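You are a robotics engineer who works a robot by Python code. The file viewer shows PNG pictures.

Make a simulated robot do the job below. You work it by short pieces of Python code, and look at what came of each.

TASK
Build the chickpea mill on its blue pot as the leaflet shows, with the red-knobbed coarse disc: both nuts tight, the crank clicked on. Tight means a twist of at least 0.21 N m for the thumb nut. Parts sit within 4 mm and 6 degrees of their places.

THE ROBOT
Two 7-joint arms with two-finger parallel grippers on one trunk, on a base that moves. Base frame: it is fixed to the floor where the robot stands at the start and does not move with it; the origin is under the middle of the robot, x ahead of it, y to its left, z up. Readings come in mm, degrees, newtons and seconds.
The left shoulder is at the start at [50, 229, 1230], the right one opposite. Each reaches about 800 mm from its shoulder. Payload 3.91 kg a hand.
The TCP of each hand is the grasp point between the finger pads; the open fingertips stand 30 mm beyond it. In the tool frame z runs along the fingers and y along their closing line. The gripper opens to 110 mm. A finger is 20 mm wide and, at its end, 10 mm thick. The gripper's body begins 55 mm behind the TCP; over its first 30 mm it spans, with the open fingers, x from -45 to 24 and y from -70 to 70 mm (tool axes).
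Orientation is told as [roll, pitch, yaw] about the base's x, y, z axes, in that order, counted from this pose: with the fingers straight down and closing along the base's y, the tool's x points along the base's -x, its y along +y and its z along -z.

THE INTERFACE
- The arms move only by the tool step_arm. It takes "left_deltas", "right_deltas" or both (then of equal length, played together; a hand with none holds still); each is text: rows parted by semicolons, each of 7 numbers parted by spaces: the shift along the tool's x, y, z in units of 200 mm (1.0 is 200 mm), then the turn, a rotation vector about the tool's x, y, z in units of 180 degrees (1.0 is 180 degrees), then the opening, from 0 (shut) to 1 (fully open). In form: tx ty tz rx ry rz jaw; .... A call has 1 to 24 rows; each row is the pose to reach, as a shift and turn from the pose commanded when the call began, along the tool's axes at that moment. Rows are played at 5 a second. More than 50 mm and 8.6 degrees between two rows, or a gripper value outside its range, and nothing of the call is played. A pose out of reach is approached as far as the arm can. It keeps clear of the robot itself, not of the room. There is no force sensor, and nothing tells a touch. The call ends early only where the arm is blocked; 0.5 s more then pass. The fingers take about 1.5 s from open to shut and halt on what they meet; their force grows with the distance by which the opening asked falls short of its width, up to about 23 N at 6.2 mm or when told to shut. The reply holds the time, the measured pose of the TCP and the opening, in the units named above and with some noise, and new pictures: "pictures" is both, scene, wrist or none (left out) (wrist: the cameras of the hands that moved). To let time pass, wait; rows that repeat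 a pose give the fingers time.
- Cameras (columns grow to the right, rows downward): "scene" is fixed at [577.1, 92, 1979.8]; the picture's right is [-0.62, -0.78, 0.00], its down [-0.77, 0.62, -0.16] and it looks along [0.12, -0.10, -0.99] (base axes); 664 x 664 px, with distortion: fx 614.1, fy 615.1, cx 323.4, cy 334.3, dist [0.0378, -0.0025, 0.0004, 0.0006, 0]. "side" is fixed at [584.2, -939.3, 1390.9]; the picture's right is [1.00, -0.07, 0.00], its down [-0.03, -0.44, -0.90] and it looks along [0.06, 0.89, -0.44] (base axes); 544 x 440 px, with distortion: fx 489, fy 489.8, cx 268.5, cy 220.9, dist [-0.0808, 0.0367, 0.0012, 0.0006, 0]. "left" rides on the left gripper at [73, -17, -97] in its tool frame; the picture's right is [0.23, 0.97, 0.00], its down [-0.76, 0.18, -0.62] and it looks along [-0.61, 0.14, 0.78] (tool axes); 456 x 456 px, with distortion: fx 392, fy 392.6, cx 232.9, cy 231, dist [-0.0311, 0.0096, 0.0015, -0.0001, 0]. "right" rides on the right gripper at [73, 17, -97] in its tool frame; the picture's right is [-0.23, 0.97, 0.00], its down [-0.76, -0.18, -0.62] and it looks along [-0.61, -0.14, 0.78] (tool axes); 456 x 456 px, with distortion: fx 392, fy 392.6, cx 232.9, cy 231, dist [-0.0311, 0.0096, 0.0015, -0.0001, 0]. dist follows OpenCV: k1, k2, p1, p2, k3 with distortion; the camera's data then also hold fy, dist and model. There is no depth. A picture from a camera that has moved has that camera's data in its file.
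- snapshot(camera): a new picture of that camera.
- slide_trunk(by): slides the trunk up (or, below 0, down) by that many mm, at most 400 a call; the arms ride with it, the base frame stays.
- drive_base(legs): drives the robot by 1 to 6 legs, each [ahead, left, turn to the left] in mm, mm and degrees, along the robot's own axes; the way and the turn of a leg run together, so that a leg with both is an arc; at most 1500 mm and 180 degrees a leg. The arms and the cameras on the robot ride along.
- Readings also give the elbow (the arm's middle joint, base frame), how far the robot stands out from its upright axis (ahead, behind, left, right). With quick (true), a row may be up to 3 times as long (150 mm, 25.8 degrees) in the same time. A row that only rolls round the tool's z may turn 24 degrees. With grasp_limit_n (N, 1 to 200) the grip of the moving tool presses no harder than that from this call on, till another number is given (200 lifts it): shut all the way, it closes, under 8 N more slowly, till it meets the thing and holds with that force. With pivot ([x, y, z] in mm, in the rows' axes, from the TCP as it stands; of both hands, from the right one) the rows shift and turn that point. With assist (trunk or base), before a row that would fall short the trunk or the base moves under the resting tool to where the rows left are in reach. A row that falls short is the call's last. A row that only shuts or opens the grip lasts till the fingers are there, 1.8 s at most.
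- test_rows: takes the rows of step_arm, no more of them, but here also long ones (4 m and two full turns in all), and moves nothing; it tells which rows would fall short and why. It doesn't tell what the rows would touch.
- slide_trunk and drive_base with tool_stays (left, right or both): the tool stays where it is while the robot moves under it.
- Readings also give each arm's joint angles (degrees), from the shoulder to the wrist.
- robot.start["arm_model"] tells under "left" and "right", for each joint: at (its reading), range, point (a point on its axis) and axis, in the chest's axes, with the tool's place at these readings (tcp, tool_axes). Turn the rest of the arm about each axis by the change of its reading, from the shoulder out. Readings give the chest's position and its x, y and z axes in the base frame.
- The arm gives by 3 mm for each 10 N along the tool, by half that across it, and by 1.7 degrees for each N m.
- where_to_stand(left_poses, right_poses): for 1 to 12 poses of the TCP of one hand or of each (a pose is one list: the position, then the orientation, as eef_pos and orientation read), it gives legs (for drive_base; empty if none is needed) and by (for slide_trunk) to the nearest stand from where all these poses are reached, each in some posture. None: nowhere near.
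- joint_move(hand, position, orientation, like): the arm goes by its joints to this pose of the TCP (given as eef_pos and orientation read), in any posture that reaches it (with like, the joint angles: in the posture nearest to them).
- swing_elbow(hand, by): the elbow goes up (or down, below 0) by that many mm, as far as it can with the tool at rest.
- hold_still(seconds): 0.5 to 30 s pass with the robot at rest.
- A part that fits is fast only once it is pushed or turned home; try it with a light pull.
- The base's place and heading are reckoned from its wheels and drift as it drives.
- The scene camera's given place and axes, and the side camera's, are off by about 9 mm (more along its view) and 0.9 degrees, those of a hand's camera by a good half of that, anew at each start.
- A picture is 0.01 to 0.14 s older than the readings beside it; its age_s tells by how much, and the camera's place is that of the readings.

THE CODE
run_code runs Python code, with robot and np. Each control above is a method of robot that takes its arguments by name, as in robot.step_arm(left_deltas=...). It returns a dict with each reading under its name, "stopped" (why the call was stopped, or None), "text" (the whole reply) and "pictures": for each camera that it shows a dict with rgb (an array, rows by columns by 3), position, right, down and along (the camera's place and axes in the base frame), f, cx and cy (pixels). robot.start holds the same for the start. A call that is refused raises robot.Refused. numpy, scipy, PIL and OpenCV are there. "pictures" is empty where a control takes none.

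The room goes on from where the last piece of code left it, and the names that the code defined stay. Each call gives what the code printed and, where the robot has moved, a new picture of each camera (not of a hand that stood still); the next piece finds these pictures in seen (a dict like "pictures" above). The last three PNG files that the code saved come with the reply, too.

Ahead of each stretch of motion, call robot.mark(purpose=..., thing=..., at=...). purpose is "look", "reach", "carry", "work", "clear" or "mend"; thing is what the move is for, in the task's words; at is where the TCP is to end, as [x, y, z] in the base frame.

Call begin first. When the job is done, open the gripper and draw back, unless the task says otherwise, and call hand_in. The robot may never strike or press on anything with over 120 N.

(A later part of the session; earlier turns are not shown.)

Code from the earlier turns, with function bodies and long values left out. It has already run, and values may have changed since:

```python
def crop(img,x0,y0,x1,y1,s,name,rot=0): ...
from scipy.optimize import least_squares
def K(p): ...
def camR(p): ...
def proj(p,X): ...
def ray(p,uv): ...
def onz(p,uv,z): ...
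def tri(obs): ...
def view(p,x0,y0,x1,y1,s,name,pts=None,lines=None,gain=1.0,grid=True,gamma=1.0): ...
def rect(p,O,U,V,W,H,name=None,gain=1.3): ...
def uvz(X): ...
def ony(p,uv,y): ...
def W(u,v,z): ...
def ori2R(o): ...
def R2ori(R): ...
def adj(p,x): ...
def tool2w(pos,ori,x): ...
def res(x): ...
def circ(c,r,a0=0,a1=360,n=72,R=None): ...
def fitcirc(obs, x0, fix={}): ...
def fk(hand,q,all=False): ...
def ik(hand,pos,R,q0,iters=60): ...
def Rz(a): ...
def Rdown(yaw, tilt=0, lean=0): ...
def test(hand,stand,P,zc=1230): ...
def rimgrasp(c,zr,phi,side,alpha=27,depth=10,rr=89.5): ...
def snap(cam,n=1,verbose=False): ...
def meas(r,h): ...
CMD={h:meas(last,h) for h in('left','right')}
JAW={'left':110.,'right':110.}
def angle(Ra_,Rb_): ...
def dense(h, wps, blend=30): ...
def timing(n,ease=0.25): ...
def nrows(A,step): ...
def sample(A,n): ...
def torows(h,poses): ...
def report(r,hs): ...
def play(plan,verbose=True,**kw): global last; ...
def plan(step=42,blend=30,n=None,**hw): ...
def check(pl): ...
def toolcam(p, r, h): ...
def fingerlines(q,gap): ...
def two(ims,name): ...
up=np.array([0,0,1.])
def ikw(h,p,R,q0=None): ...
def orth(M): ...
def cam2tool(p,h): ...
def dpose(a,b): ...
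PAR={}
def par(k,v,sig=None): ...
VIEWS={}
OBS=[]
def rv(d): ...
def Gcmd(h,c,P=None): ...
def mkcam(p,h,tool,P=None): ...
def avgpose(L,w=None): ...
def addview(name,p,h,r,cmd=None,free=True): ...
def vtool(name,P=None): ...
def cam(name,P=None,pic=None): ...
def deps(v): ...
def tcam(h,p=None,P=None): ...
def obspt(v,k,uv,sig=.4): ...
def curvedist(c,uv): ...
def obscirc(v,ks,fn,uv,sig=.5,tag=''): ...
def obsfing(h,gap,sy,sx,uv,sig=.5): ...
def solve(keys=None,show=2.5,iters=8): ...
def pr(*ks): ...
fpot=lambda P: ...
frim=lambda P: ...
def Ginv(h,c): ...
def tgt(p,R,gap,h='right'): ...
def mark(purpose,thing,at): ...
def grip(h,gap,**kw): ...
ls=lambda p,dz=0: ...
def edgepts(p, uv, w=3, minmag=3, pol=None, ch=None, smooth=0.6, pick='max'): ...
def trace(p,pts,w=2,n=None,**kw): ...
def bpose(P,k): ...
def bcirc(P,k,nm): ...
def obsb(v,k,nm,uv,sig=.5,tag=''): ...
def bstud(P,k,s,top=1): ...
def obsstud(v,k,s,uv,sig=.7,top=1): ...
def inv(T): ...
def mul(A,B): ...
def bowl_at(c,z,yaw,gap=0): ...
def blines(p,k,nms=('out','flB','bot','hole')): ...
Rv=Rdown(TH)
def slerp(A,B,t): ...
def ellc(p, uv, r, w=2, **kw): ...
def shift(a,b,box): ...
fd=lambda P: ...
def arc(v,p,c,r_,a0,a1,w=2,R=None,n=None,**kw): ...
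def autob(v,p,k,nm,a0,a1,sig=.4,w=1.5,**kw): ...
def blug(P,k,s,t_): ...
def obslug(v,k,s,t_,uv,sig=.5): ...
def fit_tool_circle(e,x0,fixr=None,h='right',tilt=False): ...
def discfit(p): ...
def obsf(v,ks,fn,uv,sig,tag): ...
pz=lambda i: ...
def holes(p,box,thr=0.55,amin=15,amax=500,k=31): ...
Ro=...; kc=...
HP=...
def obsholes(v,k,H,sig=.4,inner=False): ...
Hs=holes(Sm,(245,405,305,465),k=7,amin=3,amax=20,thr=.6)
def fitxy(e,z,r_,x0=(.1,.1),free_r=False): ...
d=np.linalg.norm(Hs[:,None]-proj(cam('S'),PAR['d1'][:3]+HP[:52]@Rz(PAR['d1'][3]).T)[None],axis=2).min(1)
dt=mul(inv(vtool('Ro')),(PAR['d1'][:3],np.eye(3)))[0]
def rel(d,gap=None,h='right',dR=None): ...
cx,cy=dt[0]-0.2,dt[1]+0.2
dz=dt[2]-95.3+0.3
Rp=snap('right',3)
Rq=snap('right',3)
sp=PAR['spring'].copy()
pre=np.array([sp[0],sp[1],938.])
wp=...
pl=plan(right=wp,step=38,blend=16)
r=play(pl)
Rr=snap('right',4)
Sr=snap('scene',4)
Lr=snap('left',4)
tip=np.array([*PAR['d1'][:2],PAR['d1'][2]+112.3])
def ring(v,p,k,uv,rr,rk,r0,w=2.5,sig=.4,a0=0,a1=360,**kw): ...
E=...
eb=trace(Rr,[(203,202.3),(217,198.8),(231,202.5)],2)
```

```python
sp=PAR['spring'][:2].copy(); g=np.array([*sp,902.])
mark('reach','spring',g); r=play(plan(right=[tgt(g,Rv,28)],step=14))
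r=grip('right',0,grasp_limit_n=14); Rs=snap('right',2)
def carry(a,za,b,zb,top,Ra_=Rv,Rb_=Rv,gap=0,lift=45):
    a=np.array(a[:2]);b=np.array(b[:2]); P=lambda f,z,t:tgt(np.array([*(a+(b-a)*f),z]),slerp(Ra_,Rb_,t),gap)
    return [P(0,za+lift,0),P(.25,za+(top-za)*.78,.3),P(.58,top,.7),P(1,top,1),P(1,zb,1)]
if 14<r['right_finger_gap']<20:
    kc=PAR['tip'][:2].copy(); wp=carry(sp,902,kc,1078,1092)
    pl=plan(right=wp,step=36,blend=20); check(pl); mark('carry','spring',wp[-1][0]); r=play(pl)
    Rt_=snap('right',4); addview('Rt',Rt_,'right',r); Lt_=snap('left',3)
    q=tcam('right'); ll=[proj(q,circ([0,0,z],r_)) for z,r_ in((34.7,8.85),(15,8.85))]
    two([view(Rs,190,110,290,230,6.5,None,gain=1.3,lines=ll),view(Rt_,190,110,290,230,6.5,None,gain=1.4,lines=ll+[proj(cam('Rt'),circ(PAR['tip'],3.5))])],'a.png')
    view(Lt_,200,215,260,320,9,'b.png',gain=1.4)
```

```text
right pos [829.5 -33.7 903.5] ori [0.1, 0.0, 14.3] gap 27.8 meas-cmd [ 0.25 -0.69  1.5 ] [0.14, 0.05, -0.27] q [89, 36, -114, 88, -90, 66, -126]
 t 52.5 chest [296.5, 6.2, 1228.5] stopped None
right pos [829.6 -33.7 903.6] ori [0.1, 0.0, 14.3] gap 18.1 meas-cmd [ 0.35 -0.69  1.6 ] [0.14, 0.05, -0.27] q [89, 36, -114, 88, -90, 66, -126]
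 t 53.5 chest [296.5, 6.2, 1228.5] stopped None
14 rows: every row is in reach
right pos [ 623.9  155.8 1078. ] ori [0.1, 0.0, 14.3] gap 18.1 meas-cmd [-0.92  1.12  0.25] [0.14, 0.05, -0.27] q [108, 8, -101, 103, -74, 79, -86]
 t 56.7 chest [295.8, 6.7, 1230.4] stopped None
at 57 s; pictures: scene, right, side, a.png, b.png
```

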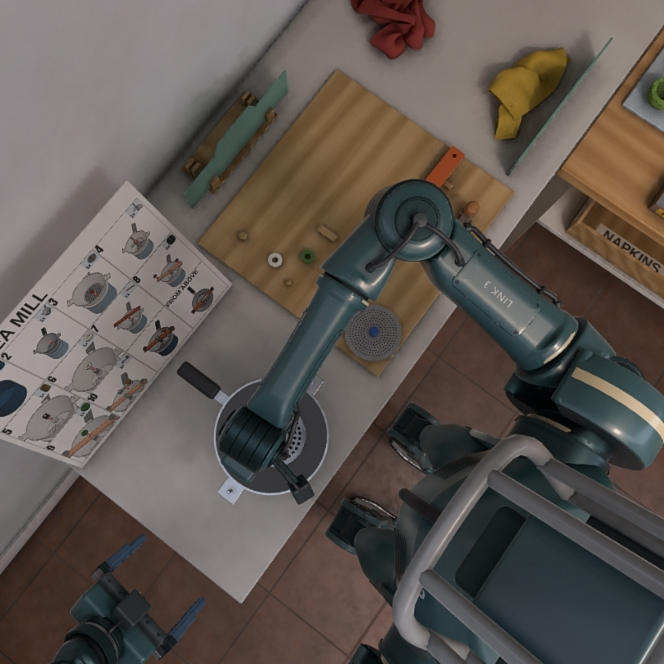

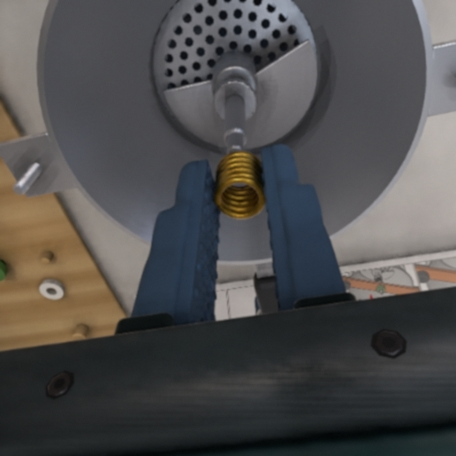

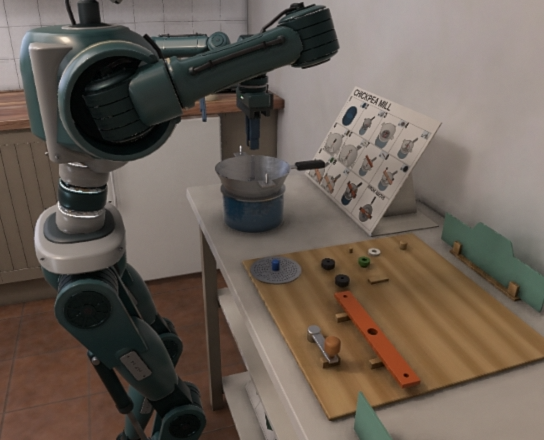

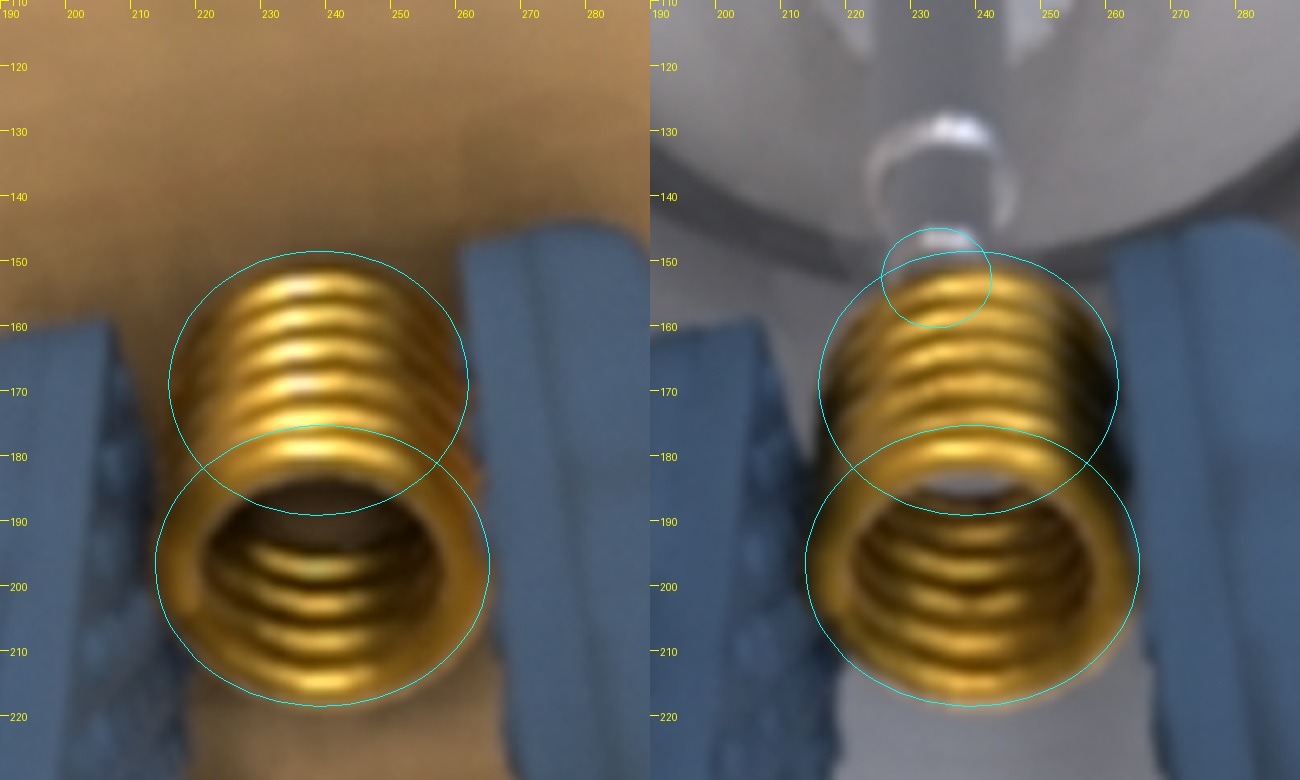

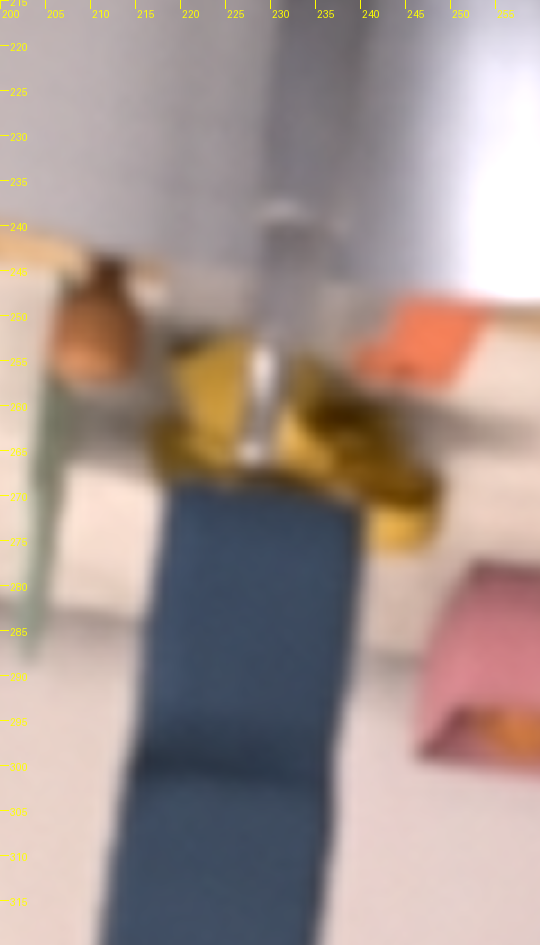

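```python
def millobs(v,p,arcs=((-45,-20),(20,55),(125,160),(200,225)),hbox=(150,0,330,100),hk=15):
    Hh=obsholes(v,'d1',holes(p,hbox,k=hk,thr=.6),inner=True)
    return [Hh]+[autob(v,p,'b4','out',a,b,.6,w=2.5) for a,b in arcs]
E=millobs('Rt',Rt_)
obscirc('Rt',['tip'],lambda P:(P['tip']-14.5*up,5.0),[(223.2,138.5),(246.3,139),(235,127.2)],.7,'sh')
solve(show=3.3); pr('tip','b4','vRt'); print(dpose(vtool('Rt'),Gcmd('right',CMD['right'])))
tt=mul(inv(vtool('Rt')),(PAR['tip'],np.eye(3)))[0]; print('tip in tool',tt)
c=cam('Rt')
view(Rt_,0,0,456,345,3,'a.png',gain=1.4,pts=np.vstack(E))
two([view(Rt_,0,125,90,215,8,None,gain=1.4,pts=proj(c,[bstud(PAR,'b4',1,0),bstud(PAR,'b4',1,1),blug(PAR,'b4',1,1),blug(PAR,'b4',1,-1)])),view(Rt_,400,30,456,120,8,None,gain=1.4)],'b.png')
```

```text
cost 255.2 its 8
tip [624.57, 154.07, 1028.93] +- [0.35, 0.25, 0.57]
b4 [624.75, 153.81, 998.62, 0.02, 0.02, -75.44] +- [0.22, 0.21, 0.39, 0.07, 0.07, 0.12]
vRt [0.08, -0.54, -0.38, -0.04, -0.02, 0.09] +- [0.25, 0.24, 0.25, 0.06, 0.06, 0.07]
([-0.17, 1.05, -0.2], [0.07, 0.03, -0.18])
tip in tool [ 0.16 -1.37 48.88]
at 57 s; pictures: a.png, b.png
```

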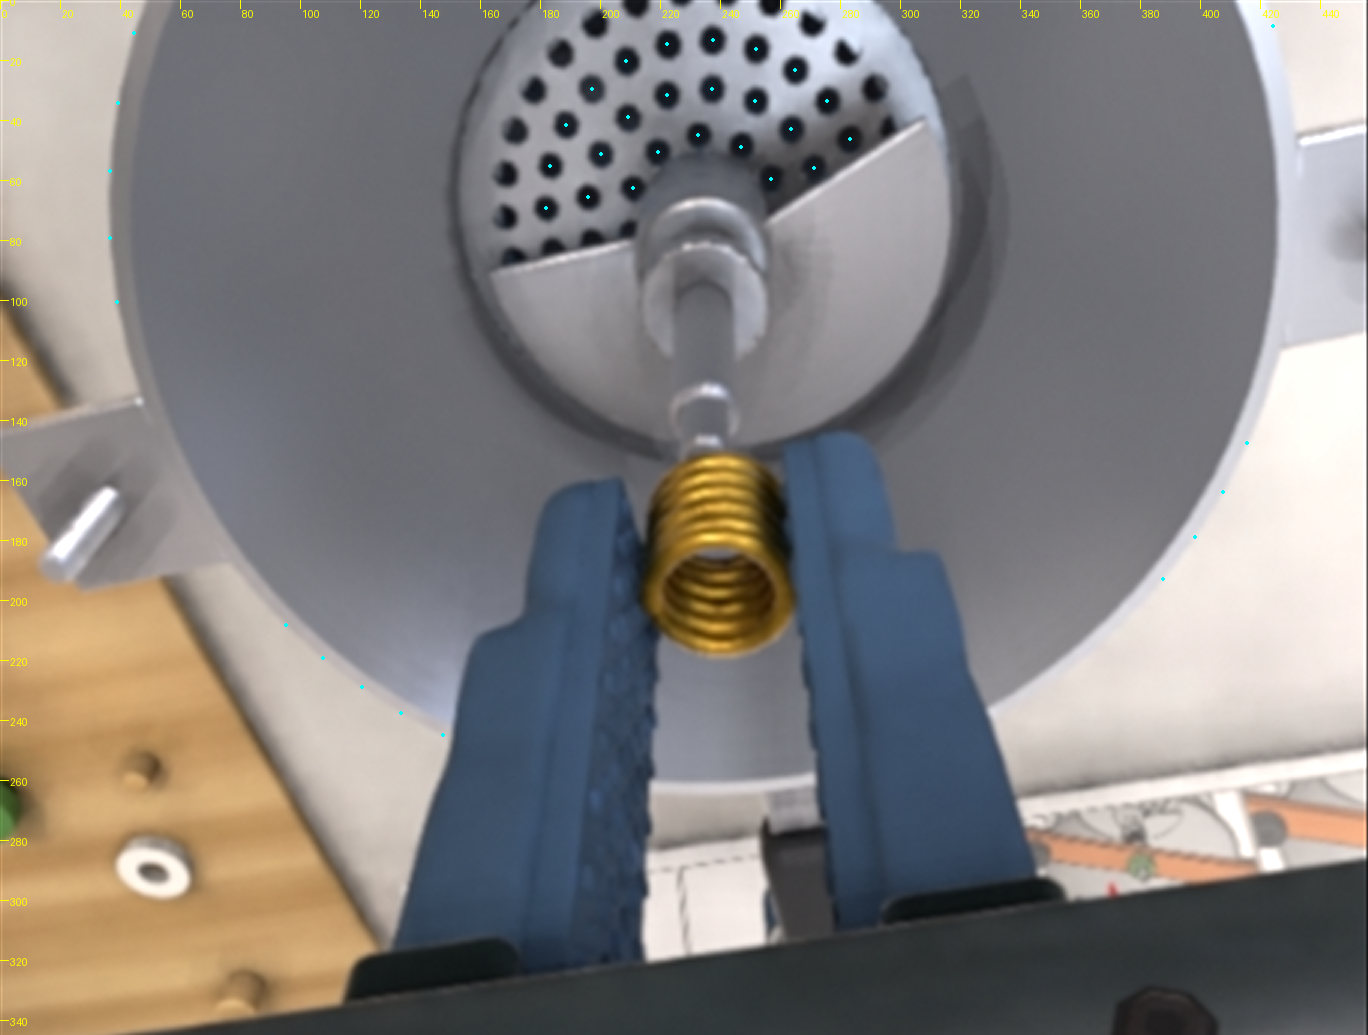

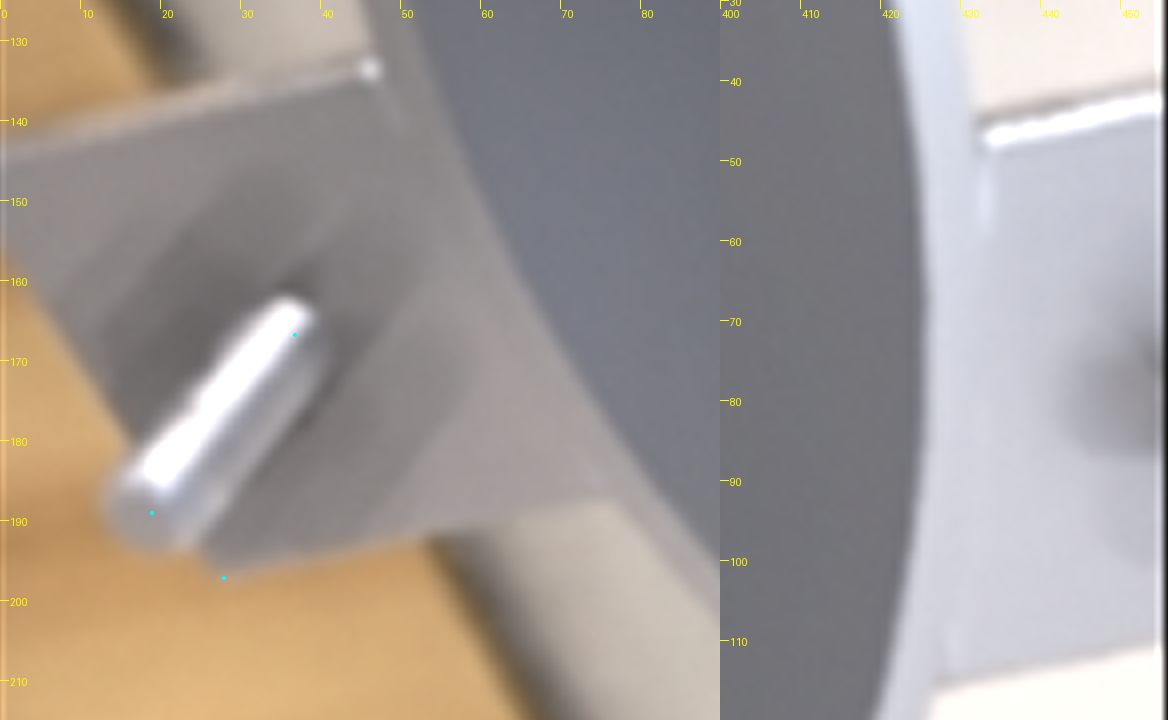

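```python
obsstud('Rt','b4',1,(18.3,189.2),.7); obsstud('Rt','b4',1,(35.7,167.3),1.,top=0); obslug('Rt','b4',1,1,(28,197.2),.8)
cx,cy=tt[0]+0.2,tt[1]; dz=tt[2]+58.5-34.7-1.0
wp=[rel((cx,cy,8)),rel((cx,cy,dz))]; mark('carry','spring',wp[-1][0])
r=play(plan(right=wp,step=10,blend=3))
Ru=snap('right',3); addview('Ru',Ru,'right',r)
print('spring shift in hand',shift(Rt_,Ru,(222,150,255,182)))
obsholes('Ru','d1',holes(Ru,(150,0,330,100),k=19,thr=.6),inner=True); solve(show=3.3)
for v in('Ro','Rq','Rr','Rt','Ru'): print(v,dpose(vtool(v),Gcmd('right',VIEWS[v]['cmd'])))
view(Ru,170,90,310,300,5,'a.png',gain=1.5,pts=proj(cam('Ru'),PAR['tip']))
```

```text
right pos [ 625.6  152.3 1007.1] ori [0.1, -0.1, 14.3] gap 18.1 meas-cmd [ 0.75 -0.91  1.03] [0.17, -0.04, -0.27] q [101, 7, -107, 103, -83, 72, -84]
 t 59.0 chest [295.7, 6.7, 1230.3] stopped None
spring shift in hand ([0.25, -0.05000000074505806], 0.889)
cost 261.7 its 8
Ro ([-0.32, -0.06, -0.48], [0.03, 0.06, 0.09])
Rq ([0.33, -0.31, 0.32], [0.05, 0.03, 0.04])
Rr ([-0.3, 0.1, -0.22], [0.07, 0.04, 0.16])
Rt ([-0.22, 1.03, -0.24], [0.06, 0.04, -0.16])
Ru ([0.26, 0.06, 0.01], [0.08, -0.03, -0.17])
at 59 s; pictures: scene, right, side, a.png
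```

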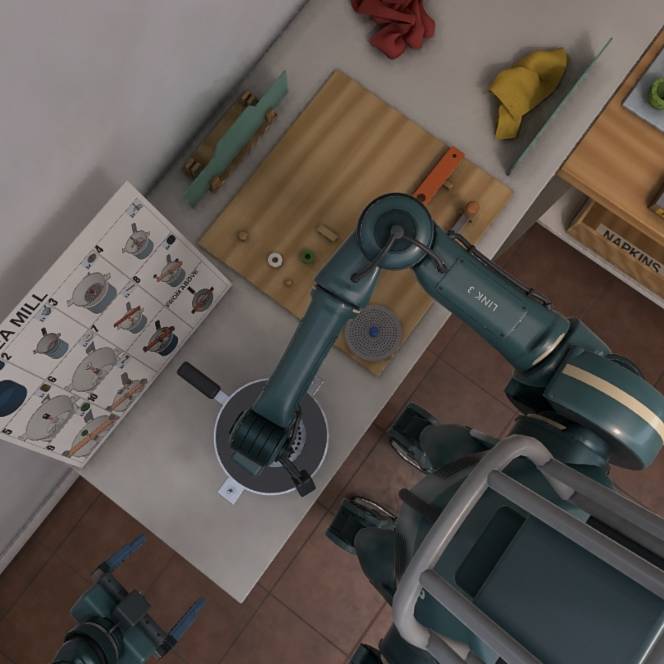

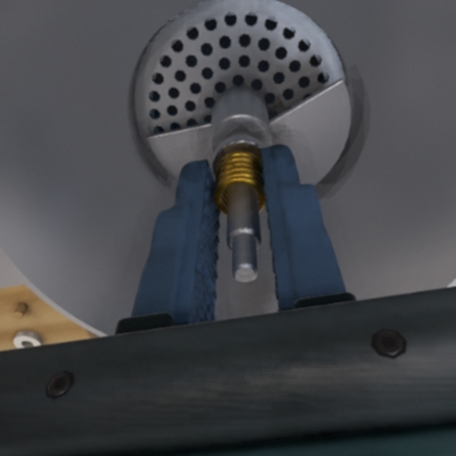

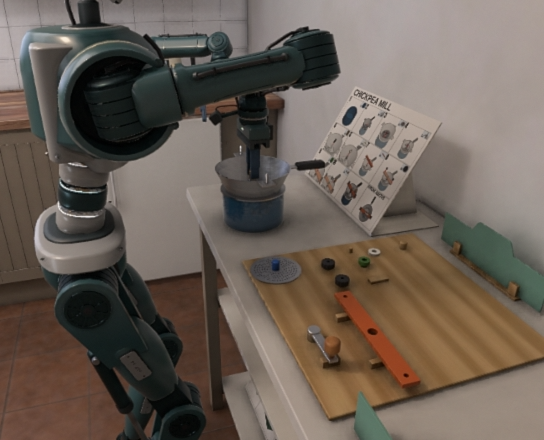

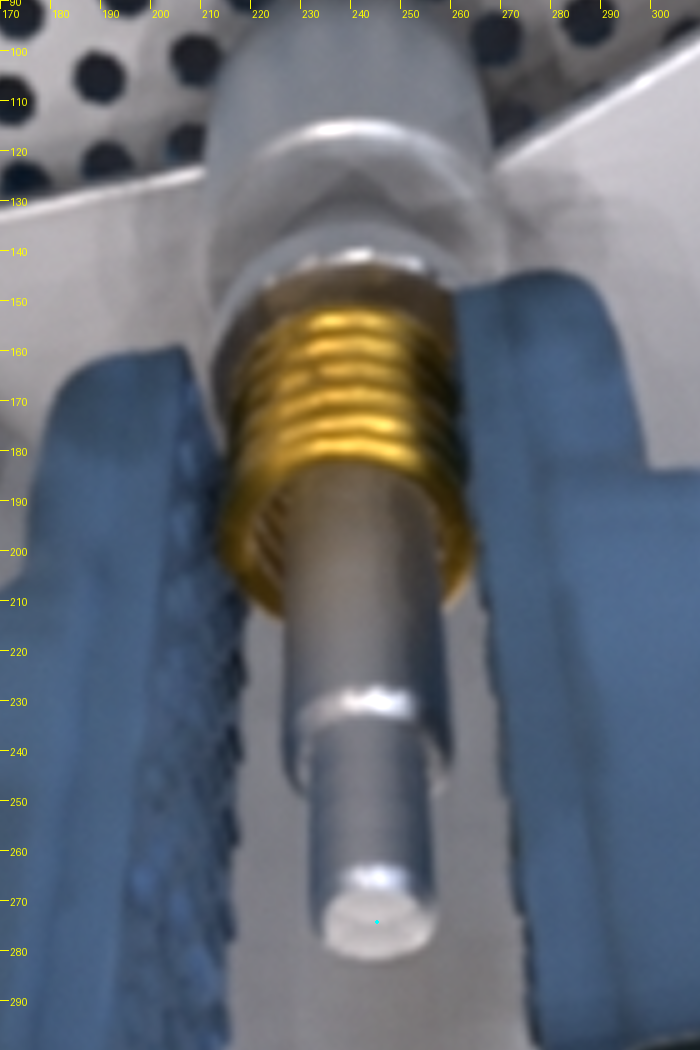

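```python
mark('clear','spring',CMD['right'][0]); r=grip('right',28); Rv_=snap('right',2)
print('spring shift on release',shift(Ru,Rv_,(225,150,252,180)))
def away(a,b,zb,top,gap,Ra_=Rv,Rb_=Rv,g0=None):
    a=np.array(a[:2]);b=np.array(b[:2]); P=lambda f,z,t,g:tgt(np.array([*(a+(b-a)*f),z]),slerp(Ra_,Rb_,t),g); g0=g0 or JAW['right']
    return [P(0,top,0,g0),P(.45,top-6,.5,(g0+gap)/2),P(.93,zb+58,1,gap),P(1,zb,1,gap)]
wa=PAR['washer'][:2].copy(); wp=away(kc,wa,918,1084,38)
pl=plan(right=wp,step=38,blend=16); check(pl); mark('reach','washer',wp[-1][0]); r=play(pl)
Rw=snap('right',3); addview('Rw',Rw,'right',r); Lw=snap('left',3)
c=cam('Rw'); view(Rw,170,100,310,220,7,'a.png',gain=1.2,lines=[proj(c,circ(PAR['washer'],r_)) for r_ in(5.8,13.15)])
view(Lw,205,180,270,270,9,'b.png',gain=1.5,lines=[proj(cam('Lb'),circ([*kc,z],8.85)) for z in(970.5,990.5)])
```

```text
right pos [ 625.6  152.3 1007.1] ori [0.1, -0.1, 14.3] gap 27.9 meas-cmd [ 0.75 -0.91  1.03] [0.17, -0.04, -0.27] q [101, 7, -107, 103, -83, 72, -84]
 t 59.6 chest [295.7, 6.7, 1230.3] stopped None
spring shift on release ([4.889999866485596, -2.130000114440918], 0.816)
16 rows: every row is in reach
right pos [878.3 -43.2 918.9] ori [0.0, -0.1, 14.4] gap 37.2 meas-cmd [-1.06 -1.21  0.84] [0.08, -0.07, -0.21] q [90, 34, -112, 76, -85, 68, -136]
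 t 63.3 chest [295.8, 6.0, 1227.0] stopped None
at 63 s; pictures: scene, right, side, a.png, b.png
```

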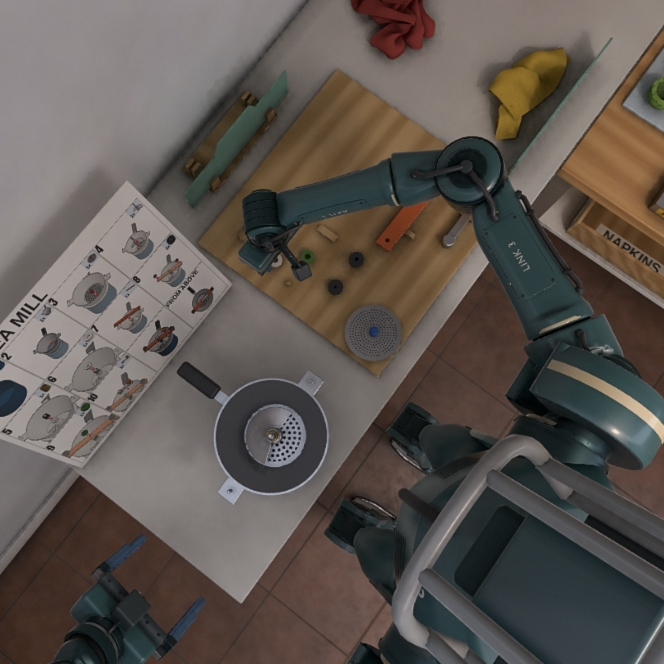

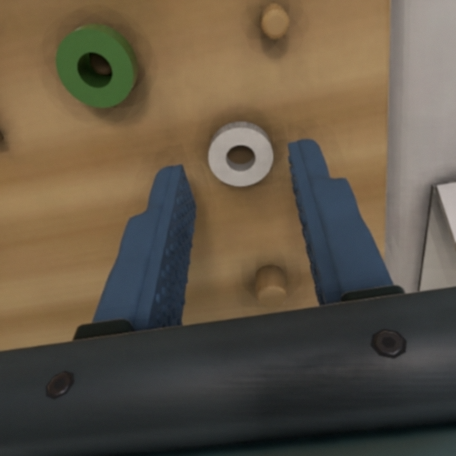

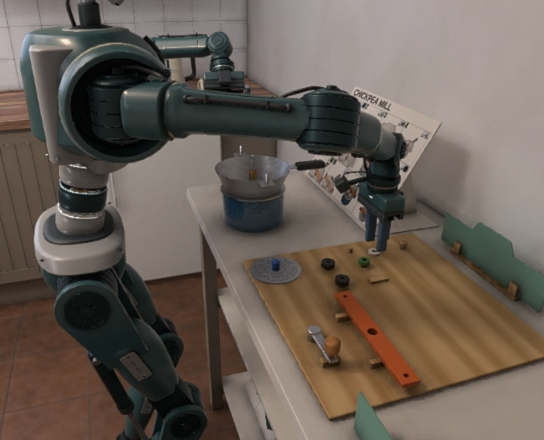

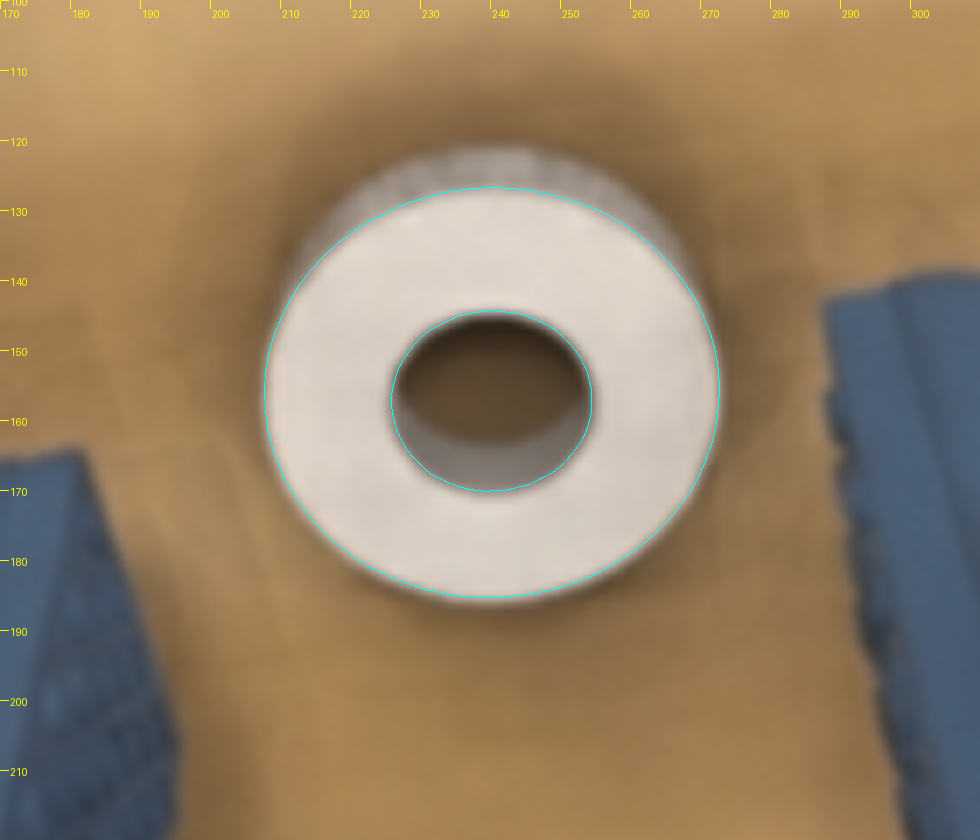

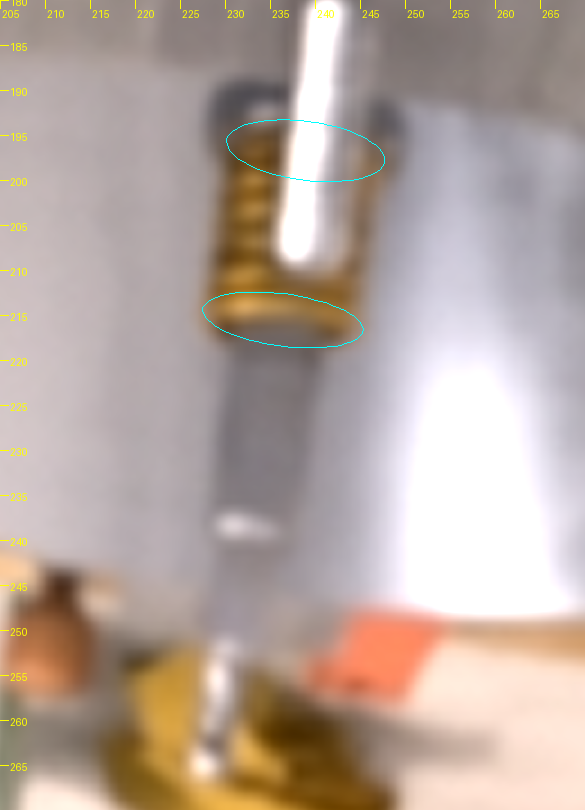

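```python
ring('Rw',Rw,'washer',(240.3,157.3),(14.4,13),'rwi',5.8); ring('Rw',Rw,'washer',(240.2,156.3),(32.6,29.6),'rwo',13,ch=[.33]*3)
ring('Rw',Rw,'green',(94.5,70),(17,17.5),'rgi',5.5,w=3.5)
solve(show=3.3); pr('washer','green','board_NR')
wa=PAR['washer'][:2].copy(); g=np.array([*wa,PAR['washer'][2]+25.0])
mark('reach','washer',g); r=play(plan(right=[tgt(g,Rv,34)],step=8))
r=grip('right',0,grasp_limit_n=16); Rx=snap('right',2)
def inhand(p,z,rs,x0=(0,0),w=4,arcs=None):
    q=tcam('right'); E=[]
    for i,r_ in enumerate(rs):
        E.append(np.vstack([edgepts(p,proj(q,circ([*x0,z],r_,a,b,max(6,int((b-a)/8)))),w) for a,b in (arcs[i] if arcs else [(0,360)])]))
    f=lambda x:np.concatenate([curvedist(proj(q,circ(x,r_,n=721)),e) for e,r_ in zip(E,rs)])
    s=least_squares(f,[x0[0]+.01,x0[1]+.01,z],loss='soft_l1',f_scale=.5,jac=lambda x:np.array([(f(x+d)-f(x-d))/.02 for d in np.eye(3)*.01]).T)
    return s.x,float(np.sqrt(np.mean(s.fun**2))),np.vstack(E)
x,rm,E=inhand(Rx,25,[PAR['rwi'][0],PAR['rwo'][0]],arcs=[[(0,360)],[(-60,60),(130,230)]]); print(x,rm)
view(Rx,170,120,310,240,6,'a.png',gain=1.2,pts=E)
```

```text
cost 267.7 its 8
washer [879.04, -42.11, 873.66] +- [0.32, 0.21, 0.54]
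green [843.54, -91.9, 883.08] +- [0.3, 0.24, 0.57]
board_NR [700.88, -478.25, 867.76] +- [0.96, 1.18, 0.56]
right pos [879.1 -43.3 899.8] ori [0.0, -0.1, 14.4] gap 34.9 meas-cmd [-0.18 -1.45  1.14] [0.08, -0.07, -0.22] q [87, 33, -112, 74, -86, 66, -137]
 t 64.6 chest [295.7, 5.9, 1227.0] stopped None
right pos [879.1 -43.2 899.6] ori [0.0, -0.1, 14.4] gap 25.1 meas-cmd [-0.18 -1.35  0.94] [0.08, -0.07, -0.22] q [87, 33, -112, 74, -86, 66, -137]
 t 65.8 chest [295.7, 5.9, 1227.0] stopped None
[-0.18  0.01 24.95] 0.4972239128091599
at 66 s; pictures: scene, right, side, a.png
```

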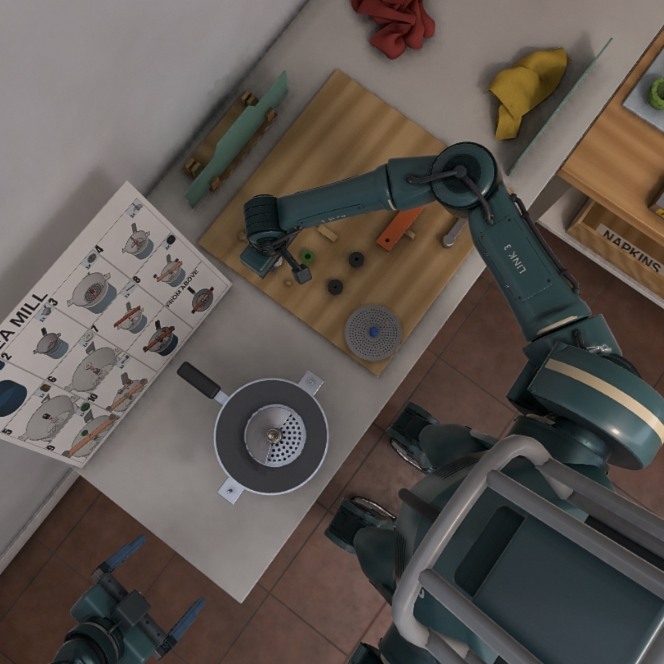

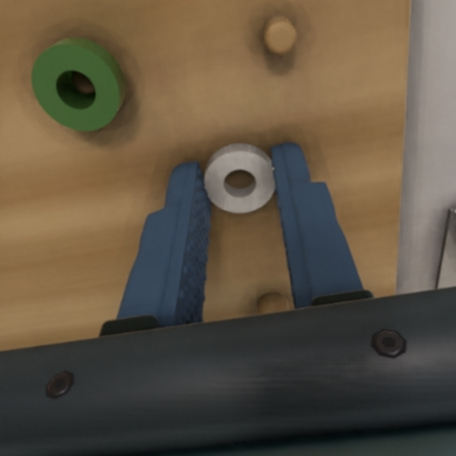

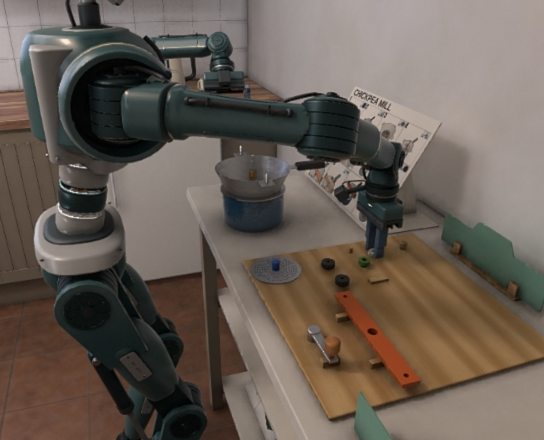

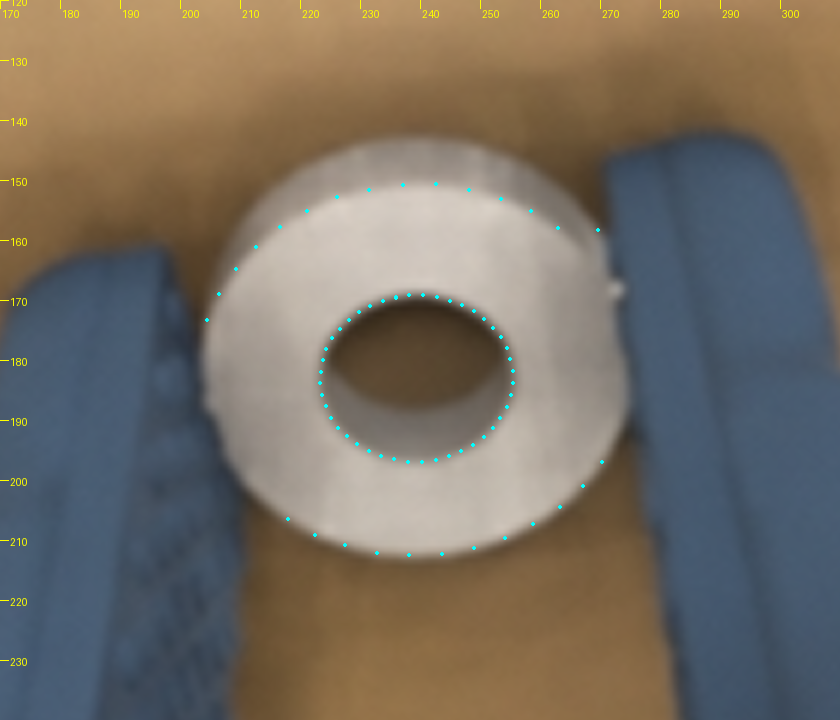

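```python
def addtail(pl,h,end,n):
    P=pl[h]; a=P[-1]; t=np.sin(np.linspace(0,np.pi/2,n+1)[1:])
    pl[h]=P+[(a[0]+(end[0]-a[0])*s,slerp(a[1],end[1],s),a[2]+(end[2]-a[2])*s) for s in t]; return pl
def timing(n,ease=0.25):
    t=np.linspace(0,1,2001); v=np.minimum(1,np.minimum(t/0.2+0.12,(1-t)/TAIL[0]+TAIL[1])); s=np.cumsum(v); s=(s-s[0])/(s[-1]-s[0])
    return np.interp(np.arange(1,n+1)/n,t,s)
TAIL=[0.36,0.02]
def nrows(A,step): return max(1,int(np.ceil(len(A)*0.5/step*1.36)))
wx=x.copy(); tc=kc-(Rv@wx)[:2]
wp=carry(wa,898.7,tc,1063.5,1088); pl=plan(right=wp,step=36,blend=18); check(pl); mark('carry','washer',wp[-1][0]); r=play(pl)
Ry=snap('right',3); addview('Ry',Ry,'right',r)
x,rm,E=inhand(Ry,25,[PAR['rwi'][0],PAR['rwo'][0]],arcs=[[(0,360)],[(-50,50),(130,230)]],w=2); print(x,rm)
E2=millobs('Ry',Ry,arcs=((-45,-20),(20,50),(130,160),(200,215))); solve(show=3.3)
print(dpose(vtool('Ry'),Gcmd('right',CMD['right']))); tt=mul(inv(vtool('Ry')),(PAR['tip'],np.eye(3)))[0]; print('tip in tool',tt)
c=cam('Ry'); view(Ry,170,80,310,240,6,'a.png',gain=1.3,pts=E,lines=[proj(c,circ(PAR['tip'],3.5)),proj(c,circ(PAR['tip']-14.5*up,5))])
```

```text
18 rows: every row is in reach
right pos [ 623.8  154.2 1063.3] ori [0.0, -0.1, 14.4] gap 25.1 meas-cmd [-0.74 -0.23  0.1 ] [0.08, -0.07, -0.22] q [107, 8, -102, 103, -76, 77, -85]
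 t 69.7 chest [296.9, 7.1, 1230.8] stopped None
[-0.24 -0.01 25.1 ] 0.237583728922898
cost 285.4 its 8
  big Ry:holes 6.1
([-0.41, 0.03, 0.09], [0.04, -0.06, -0.11])
tip in tool [-0.57 -0.25 34.67]
at 70 s; pictures: scene, right, side, a.png
```

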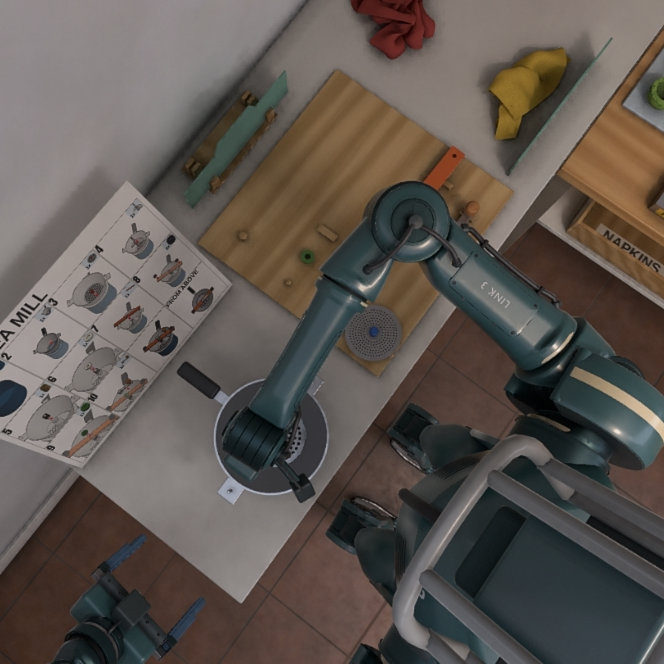

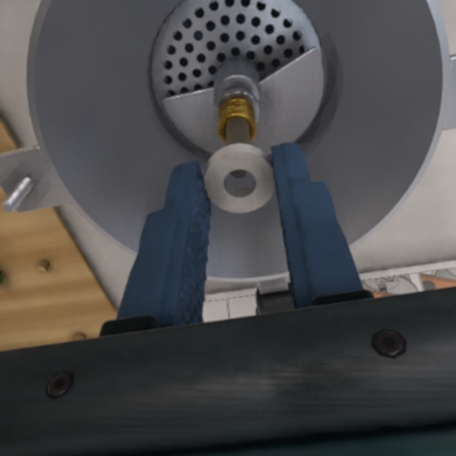

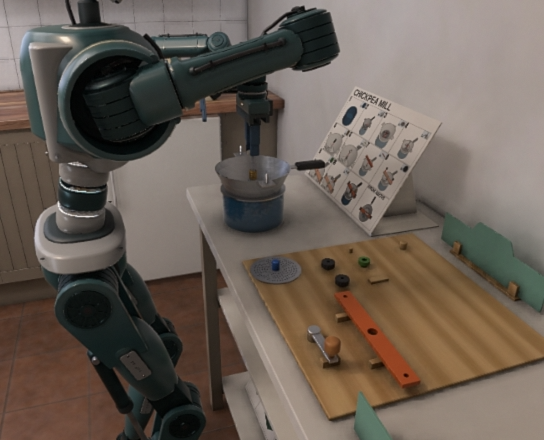

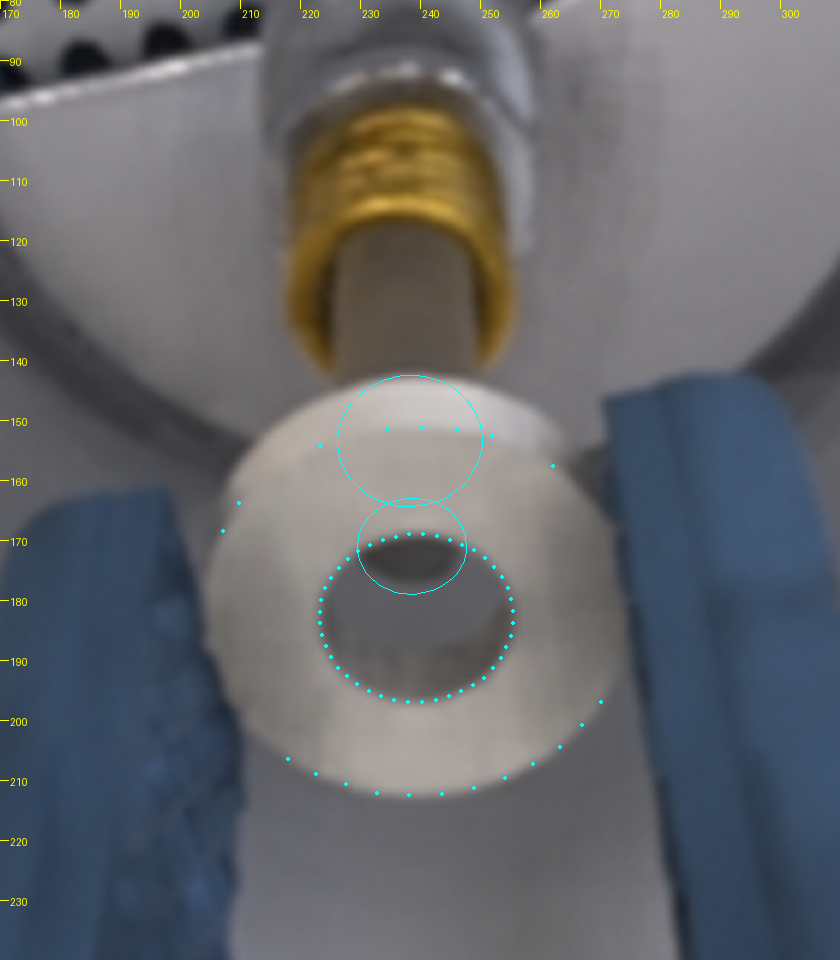

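```python
def obsholes(v,k,H,sig=.4,inner=False):
    M=HP[:52] if inner else HP
    f0=lambda P:proj(cam(v,P),P[k][:3]+M@Rz(P[k][3]).T)
    pp_=f0(PAR); d=np.linalg.norm(H[:,None]-pp_[None],axis=2); j=d.argmin(1); ok=d.min(1)<6
    e=H-pp_[j]; ok&=np.linalg.norm(e-np.median(e[ok],0),axis=1)<1.2
    Hh=H[ok]; j=j[ok]; s=sig*np.sqrt(max(1,len(j)/8))
    OBS.append((v+':holes',deps(v)+[k],lambda P:((f0(P)[j]-Hh)/s).ravel())); return Hh
OBS[:]=[o for o in OBS if o[0]!='Ry:holes']; obsholes('Ry','d1',holes(Ry,(150,0,330,100),k=15,thr=.6),inner=True)
wp=[rel((-.05,-.15,8)),rel((-.05,-.15,41.3))]; mark('carry','washer',wp[-1][0])
r=play(plan(right=wp,step=7,blend=3))
Rz_=snap('right',3); addview('Rz',Rz_,'right',r)
print('washer shift in hand',shift(Ry,Rz_,(206,195,275,218)))
view(Rz_,170,100,310,290,5,'a.png',gain=1.4,pts=E)
```

```text
right pos [ 624.4  153.  1022.9] ori [0.0, -0.2, 14.4] gap 25.1 meas-cmd [-0.24 -1.26  1.  ] [0.11, -0.17, -0.22] q [103, 7, -106, 103, -81, 74, -84]
 t 71.8 chest [296.7, 6.9, 1230.8] stopped None
washer shift in hand ([-1.1399999856948853, -8.180000305175781], 0.758)
at 72 s; pictures: scene, right, side, a.png
```

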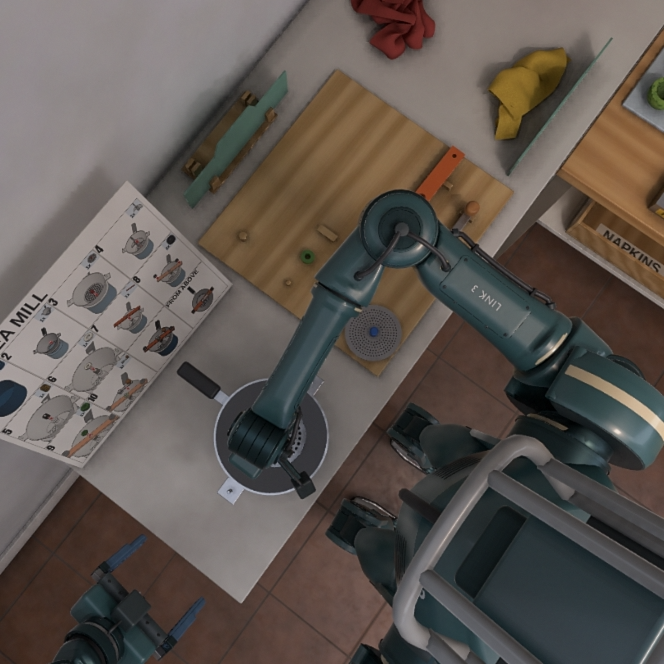

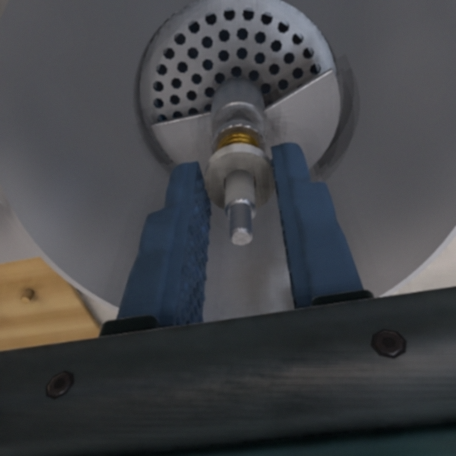

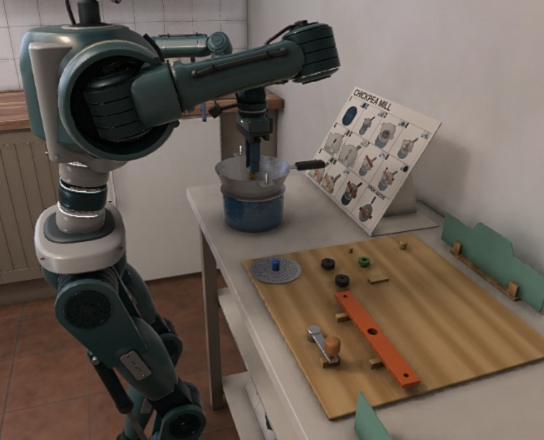

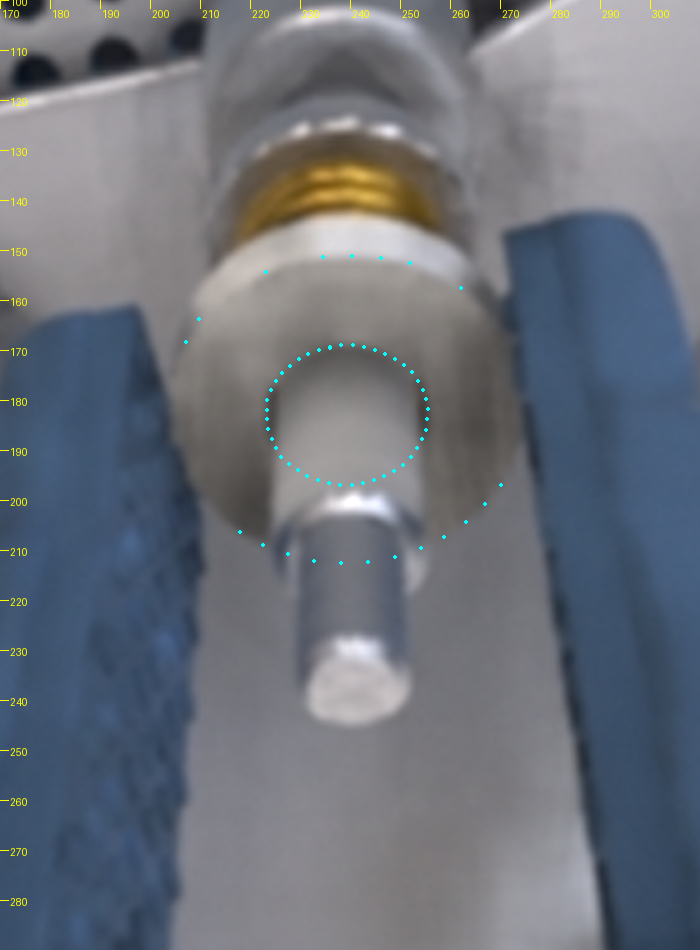

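```python
obsholes('Rz','d1',holes(Rz_,(150,0,330,100),k=19,thr=.6),inner=True); solve(show=3.3); pr('barL','barC','barR','b4','tip')
mark('clear','washer',CMD['right'][0]); r=grip('right',36)
bd=PAR['barR']-PAR['barL']; YBAR=np.degrees(np.arctan2(bd[1],bd[0])); print('bar yaw',YBAR,'length',np.linalg.norm(bd))
Rbar=Rdown(YBAR); ba=PAR['barC'][:2].copy()
P=lambda f,z,t,g:tgt(np.array([*(kc+(ba-kc)*f),z]),slerp(Rv,Rbar,t),g)
wp=[P(0,1080,0.03,38),P(.35,1082,.35,42),P(.92,1010,.92,50),P(1,950,1,50)]
pl=plan(right=wp,step=42,blend=16); check(pl); mark('reach','orange bar',wp[-1][0]); r=play(pl)
R1=snap('right',3); addview('R1',R1,'right',r); L1_=snap('left',4); S1_=snap('scene',4)
c=cam('R1'); view(R1,0,0,456,345,3,'a.png',gain=1.2,pts=proj(c,[PAR[k] for k in('barC','barR','crankhub','crankknob')]))
two([view(L1_,205,180,270,270,9,None,gain=1.5,lines=[proj(cam('Lb'),circ([*kc,z],13.1)) for z in(990.5,996.5)]),view(S1_,240,400,310,470,10,None,gain=1.2)],'b.png')
```

```text
cost 278.3 its 8
barL [774.36, -224.64, 887.5] +- [0.4, 0.31, 0.57]
barC [797.63, -326.31, 887.5] +- [0.48, 0.42, 0.57]
barR [821.34, -427.41, 887.51] +- [0.58, 0.57, 0.57]
b4 [624.78, 153.86, 998.72, 0.01, 0.02, -75.47] +- [0.23, 0.18, 0.38, 0.06, 0.07, 0.1]
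tip [624.59, 154.09, 1028.97] +- [0.35, 0.23, 0.56]
right pos [ 623.6  154.7 1021.7] ori [0.0, -0.2, 14.5] gap 36.0 meas-cmd [-1.04  0.44 -0.2 ] [0.11, -0.17, -0.12] q [103, 7, -106, 103, -81, 74, -84]
 t 72.7 chest [296.8, 7.0, 1230.8] stopped None
bar yaw -76.95588540973758 length 208.13306380117825
20 rows: every row is in reach
right pos [ 798.4 -325.8  950.2] ori [0.0, 0.1, -77.0] gap 50.0 meas-cmd [ 0.32  0.23 -0.08] [0.17, 0.03, -0.08] q [101, 83, -119, 101, -92, 72, -68]
 t 77.0 chest [296.9, 7.0, 1231.3] stopped None
at 77 s; pictures: scene, right, side, a.png, b.png
```

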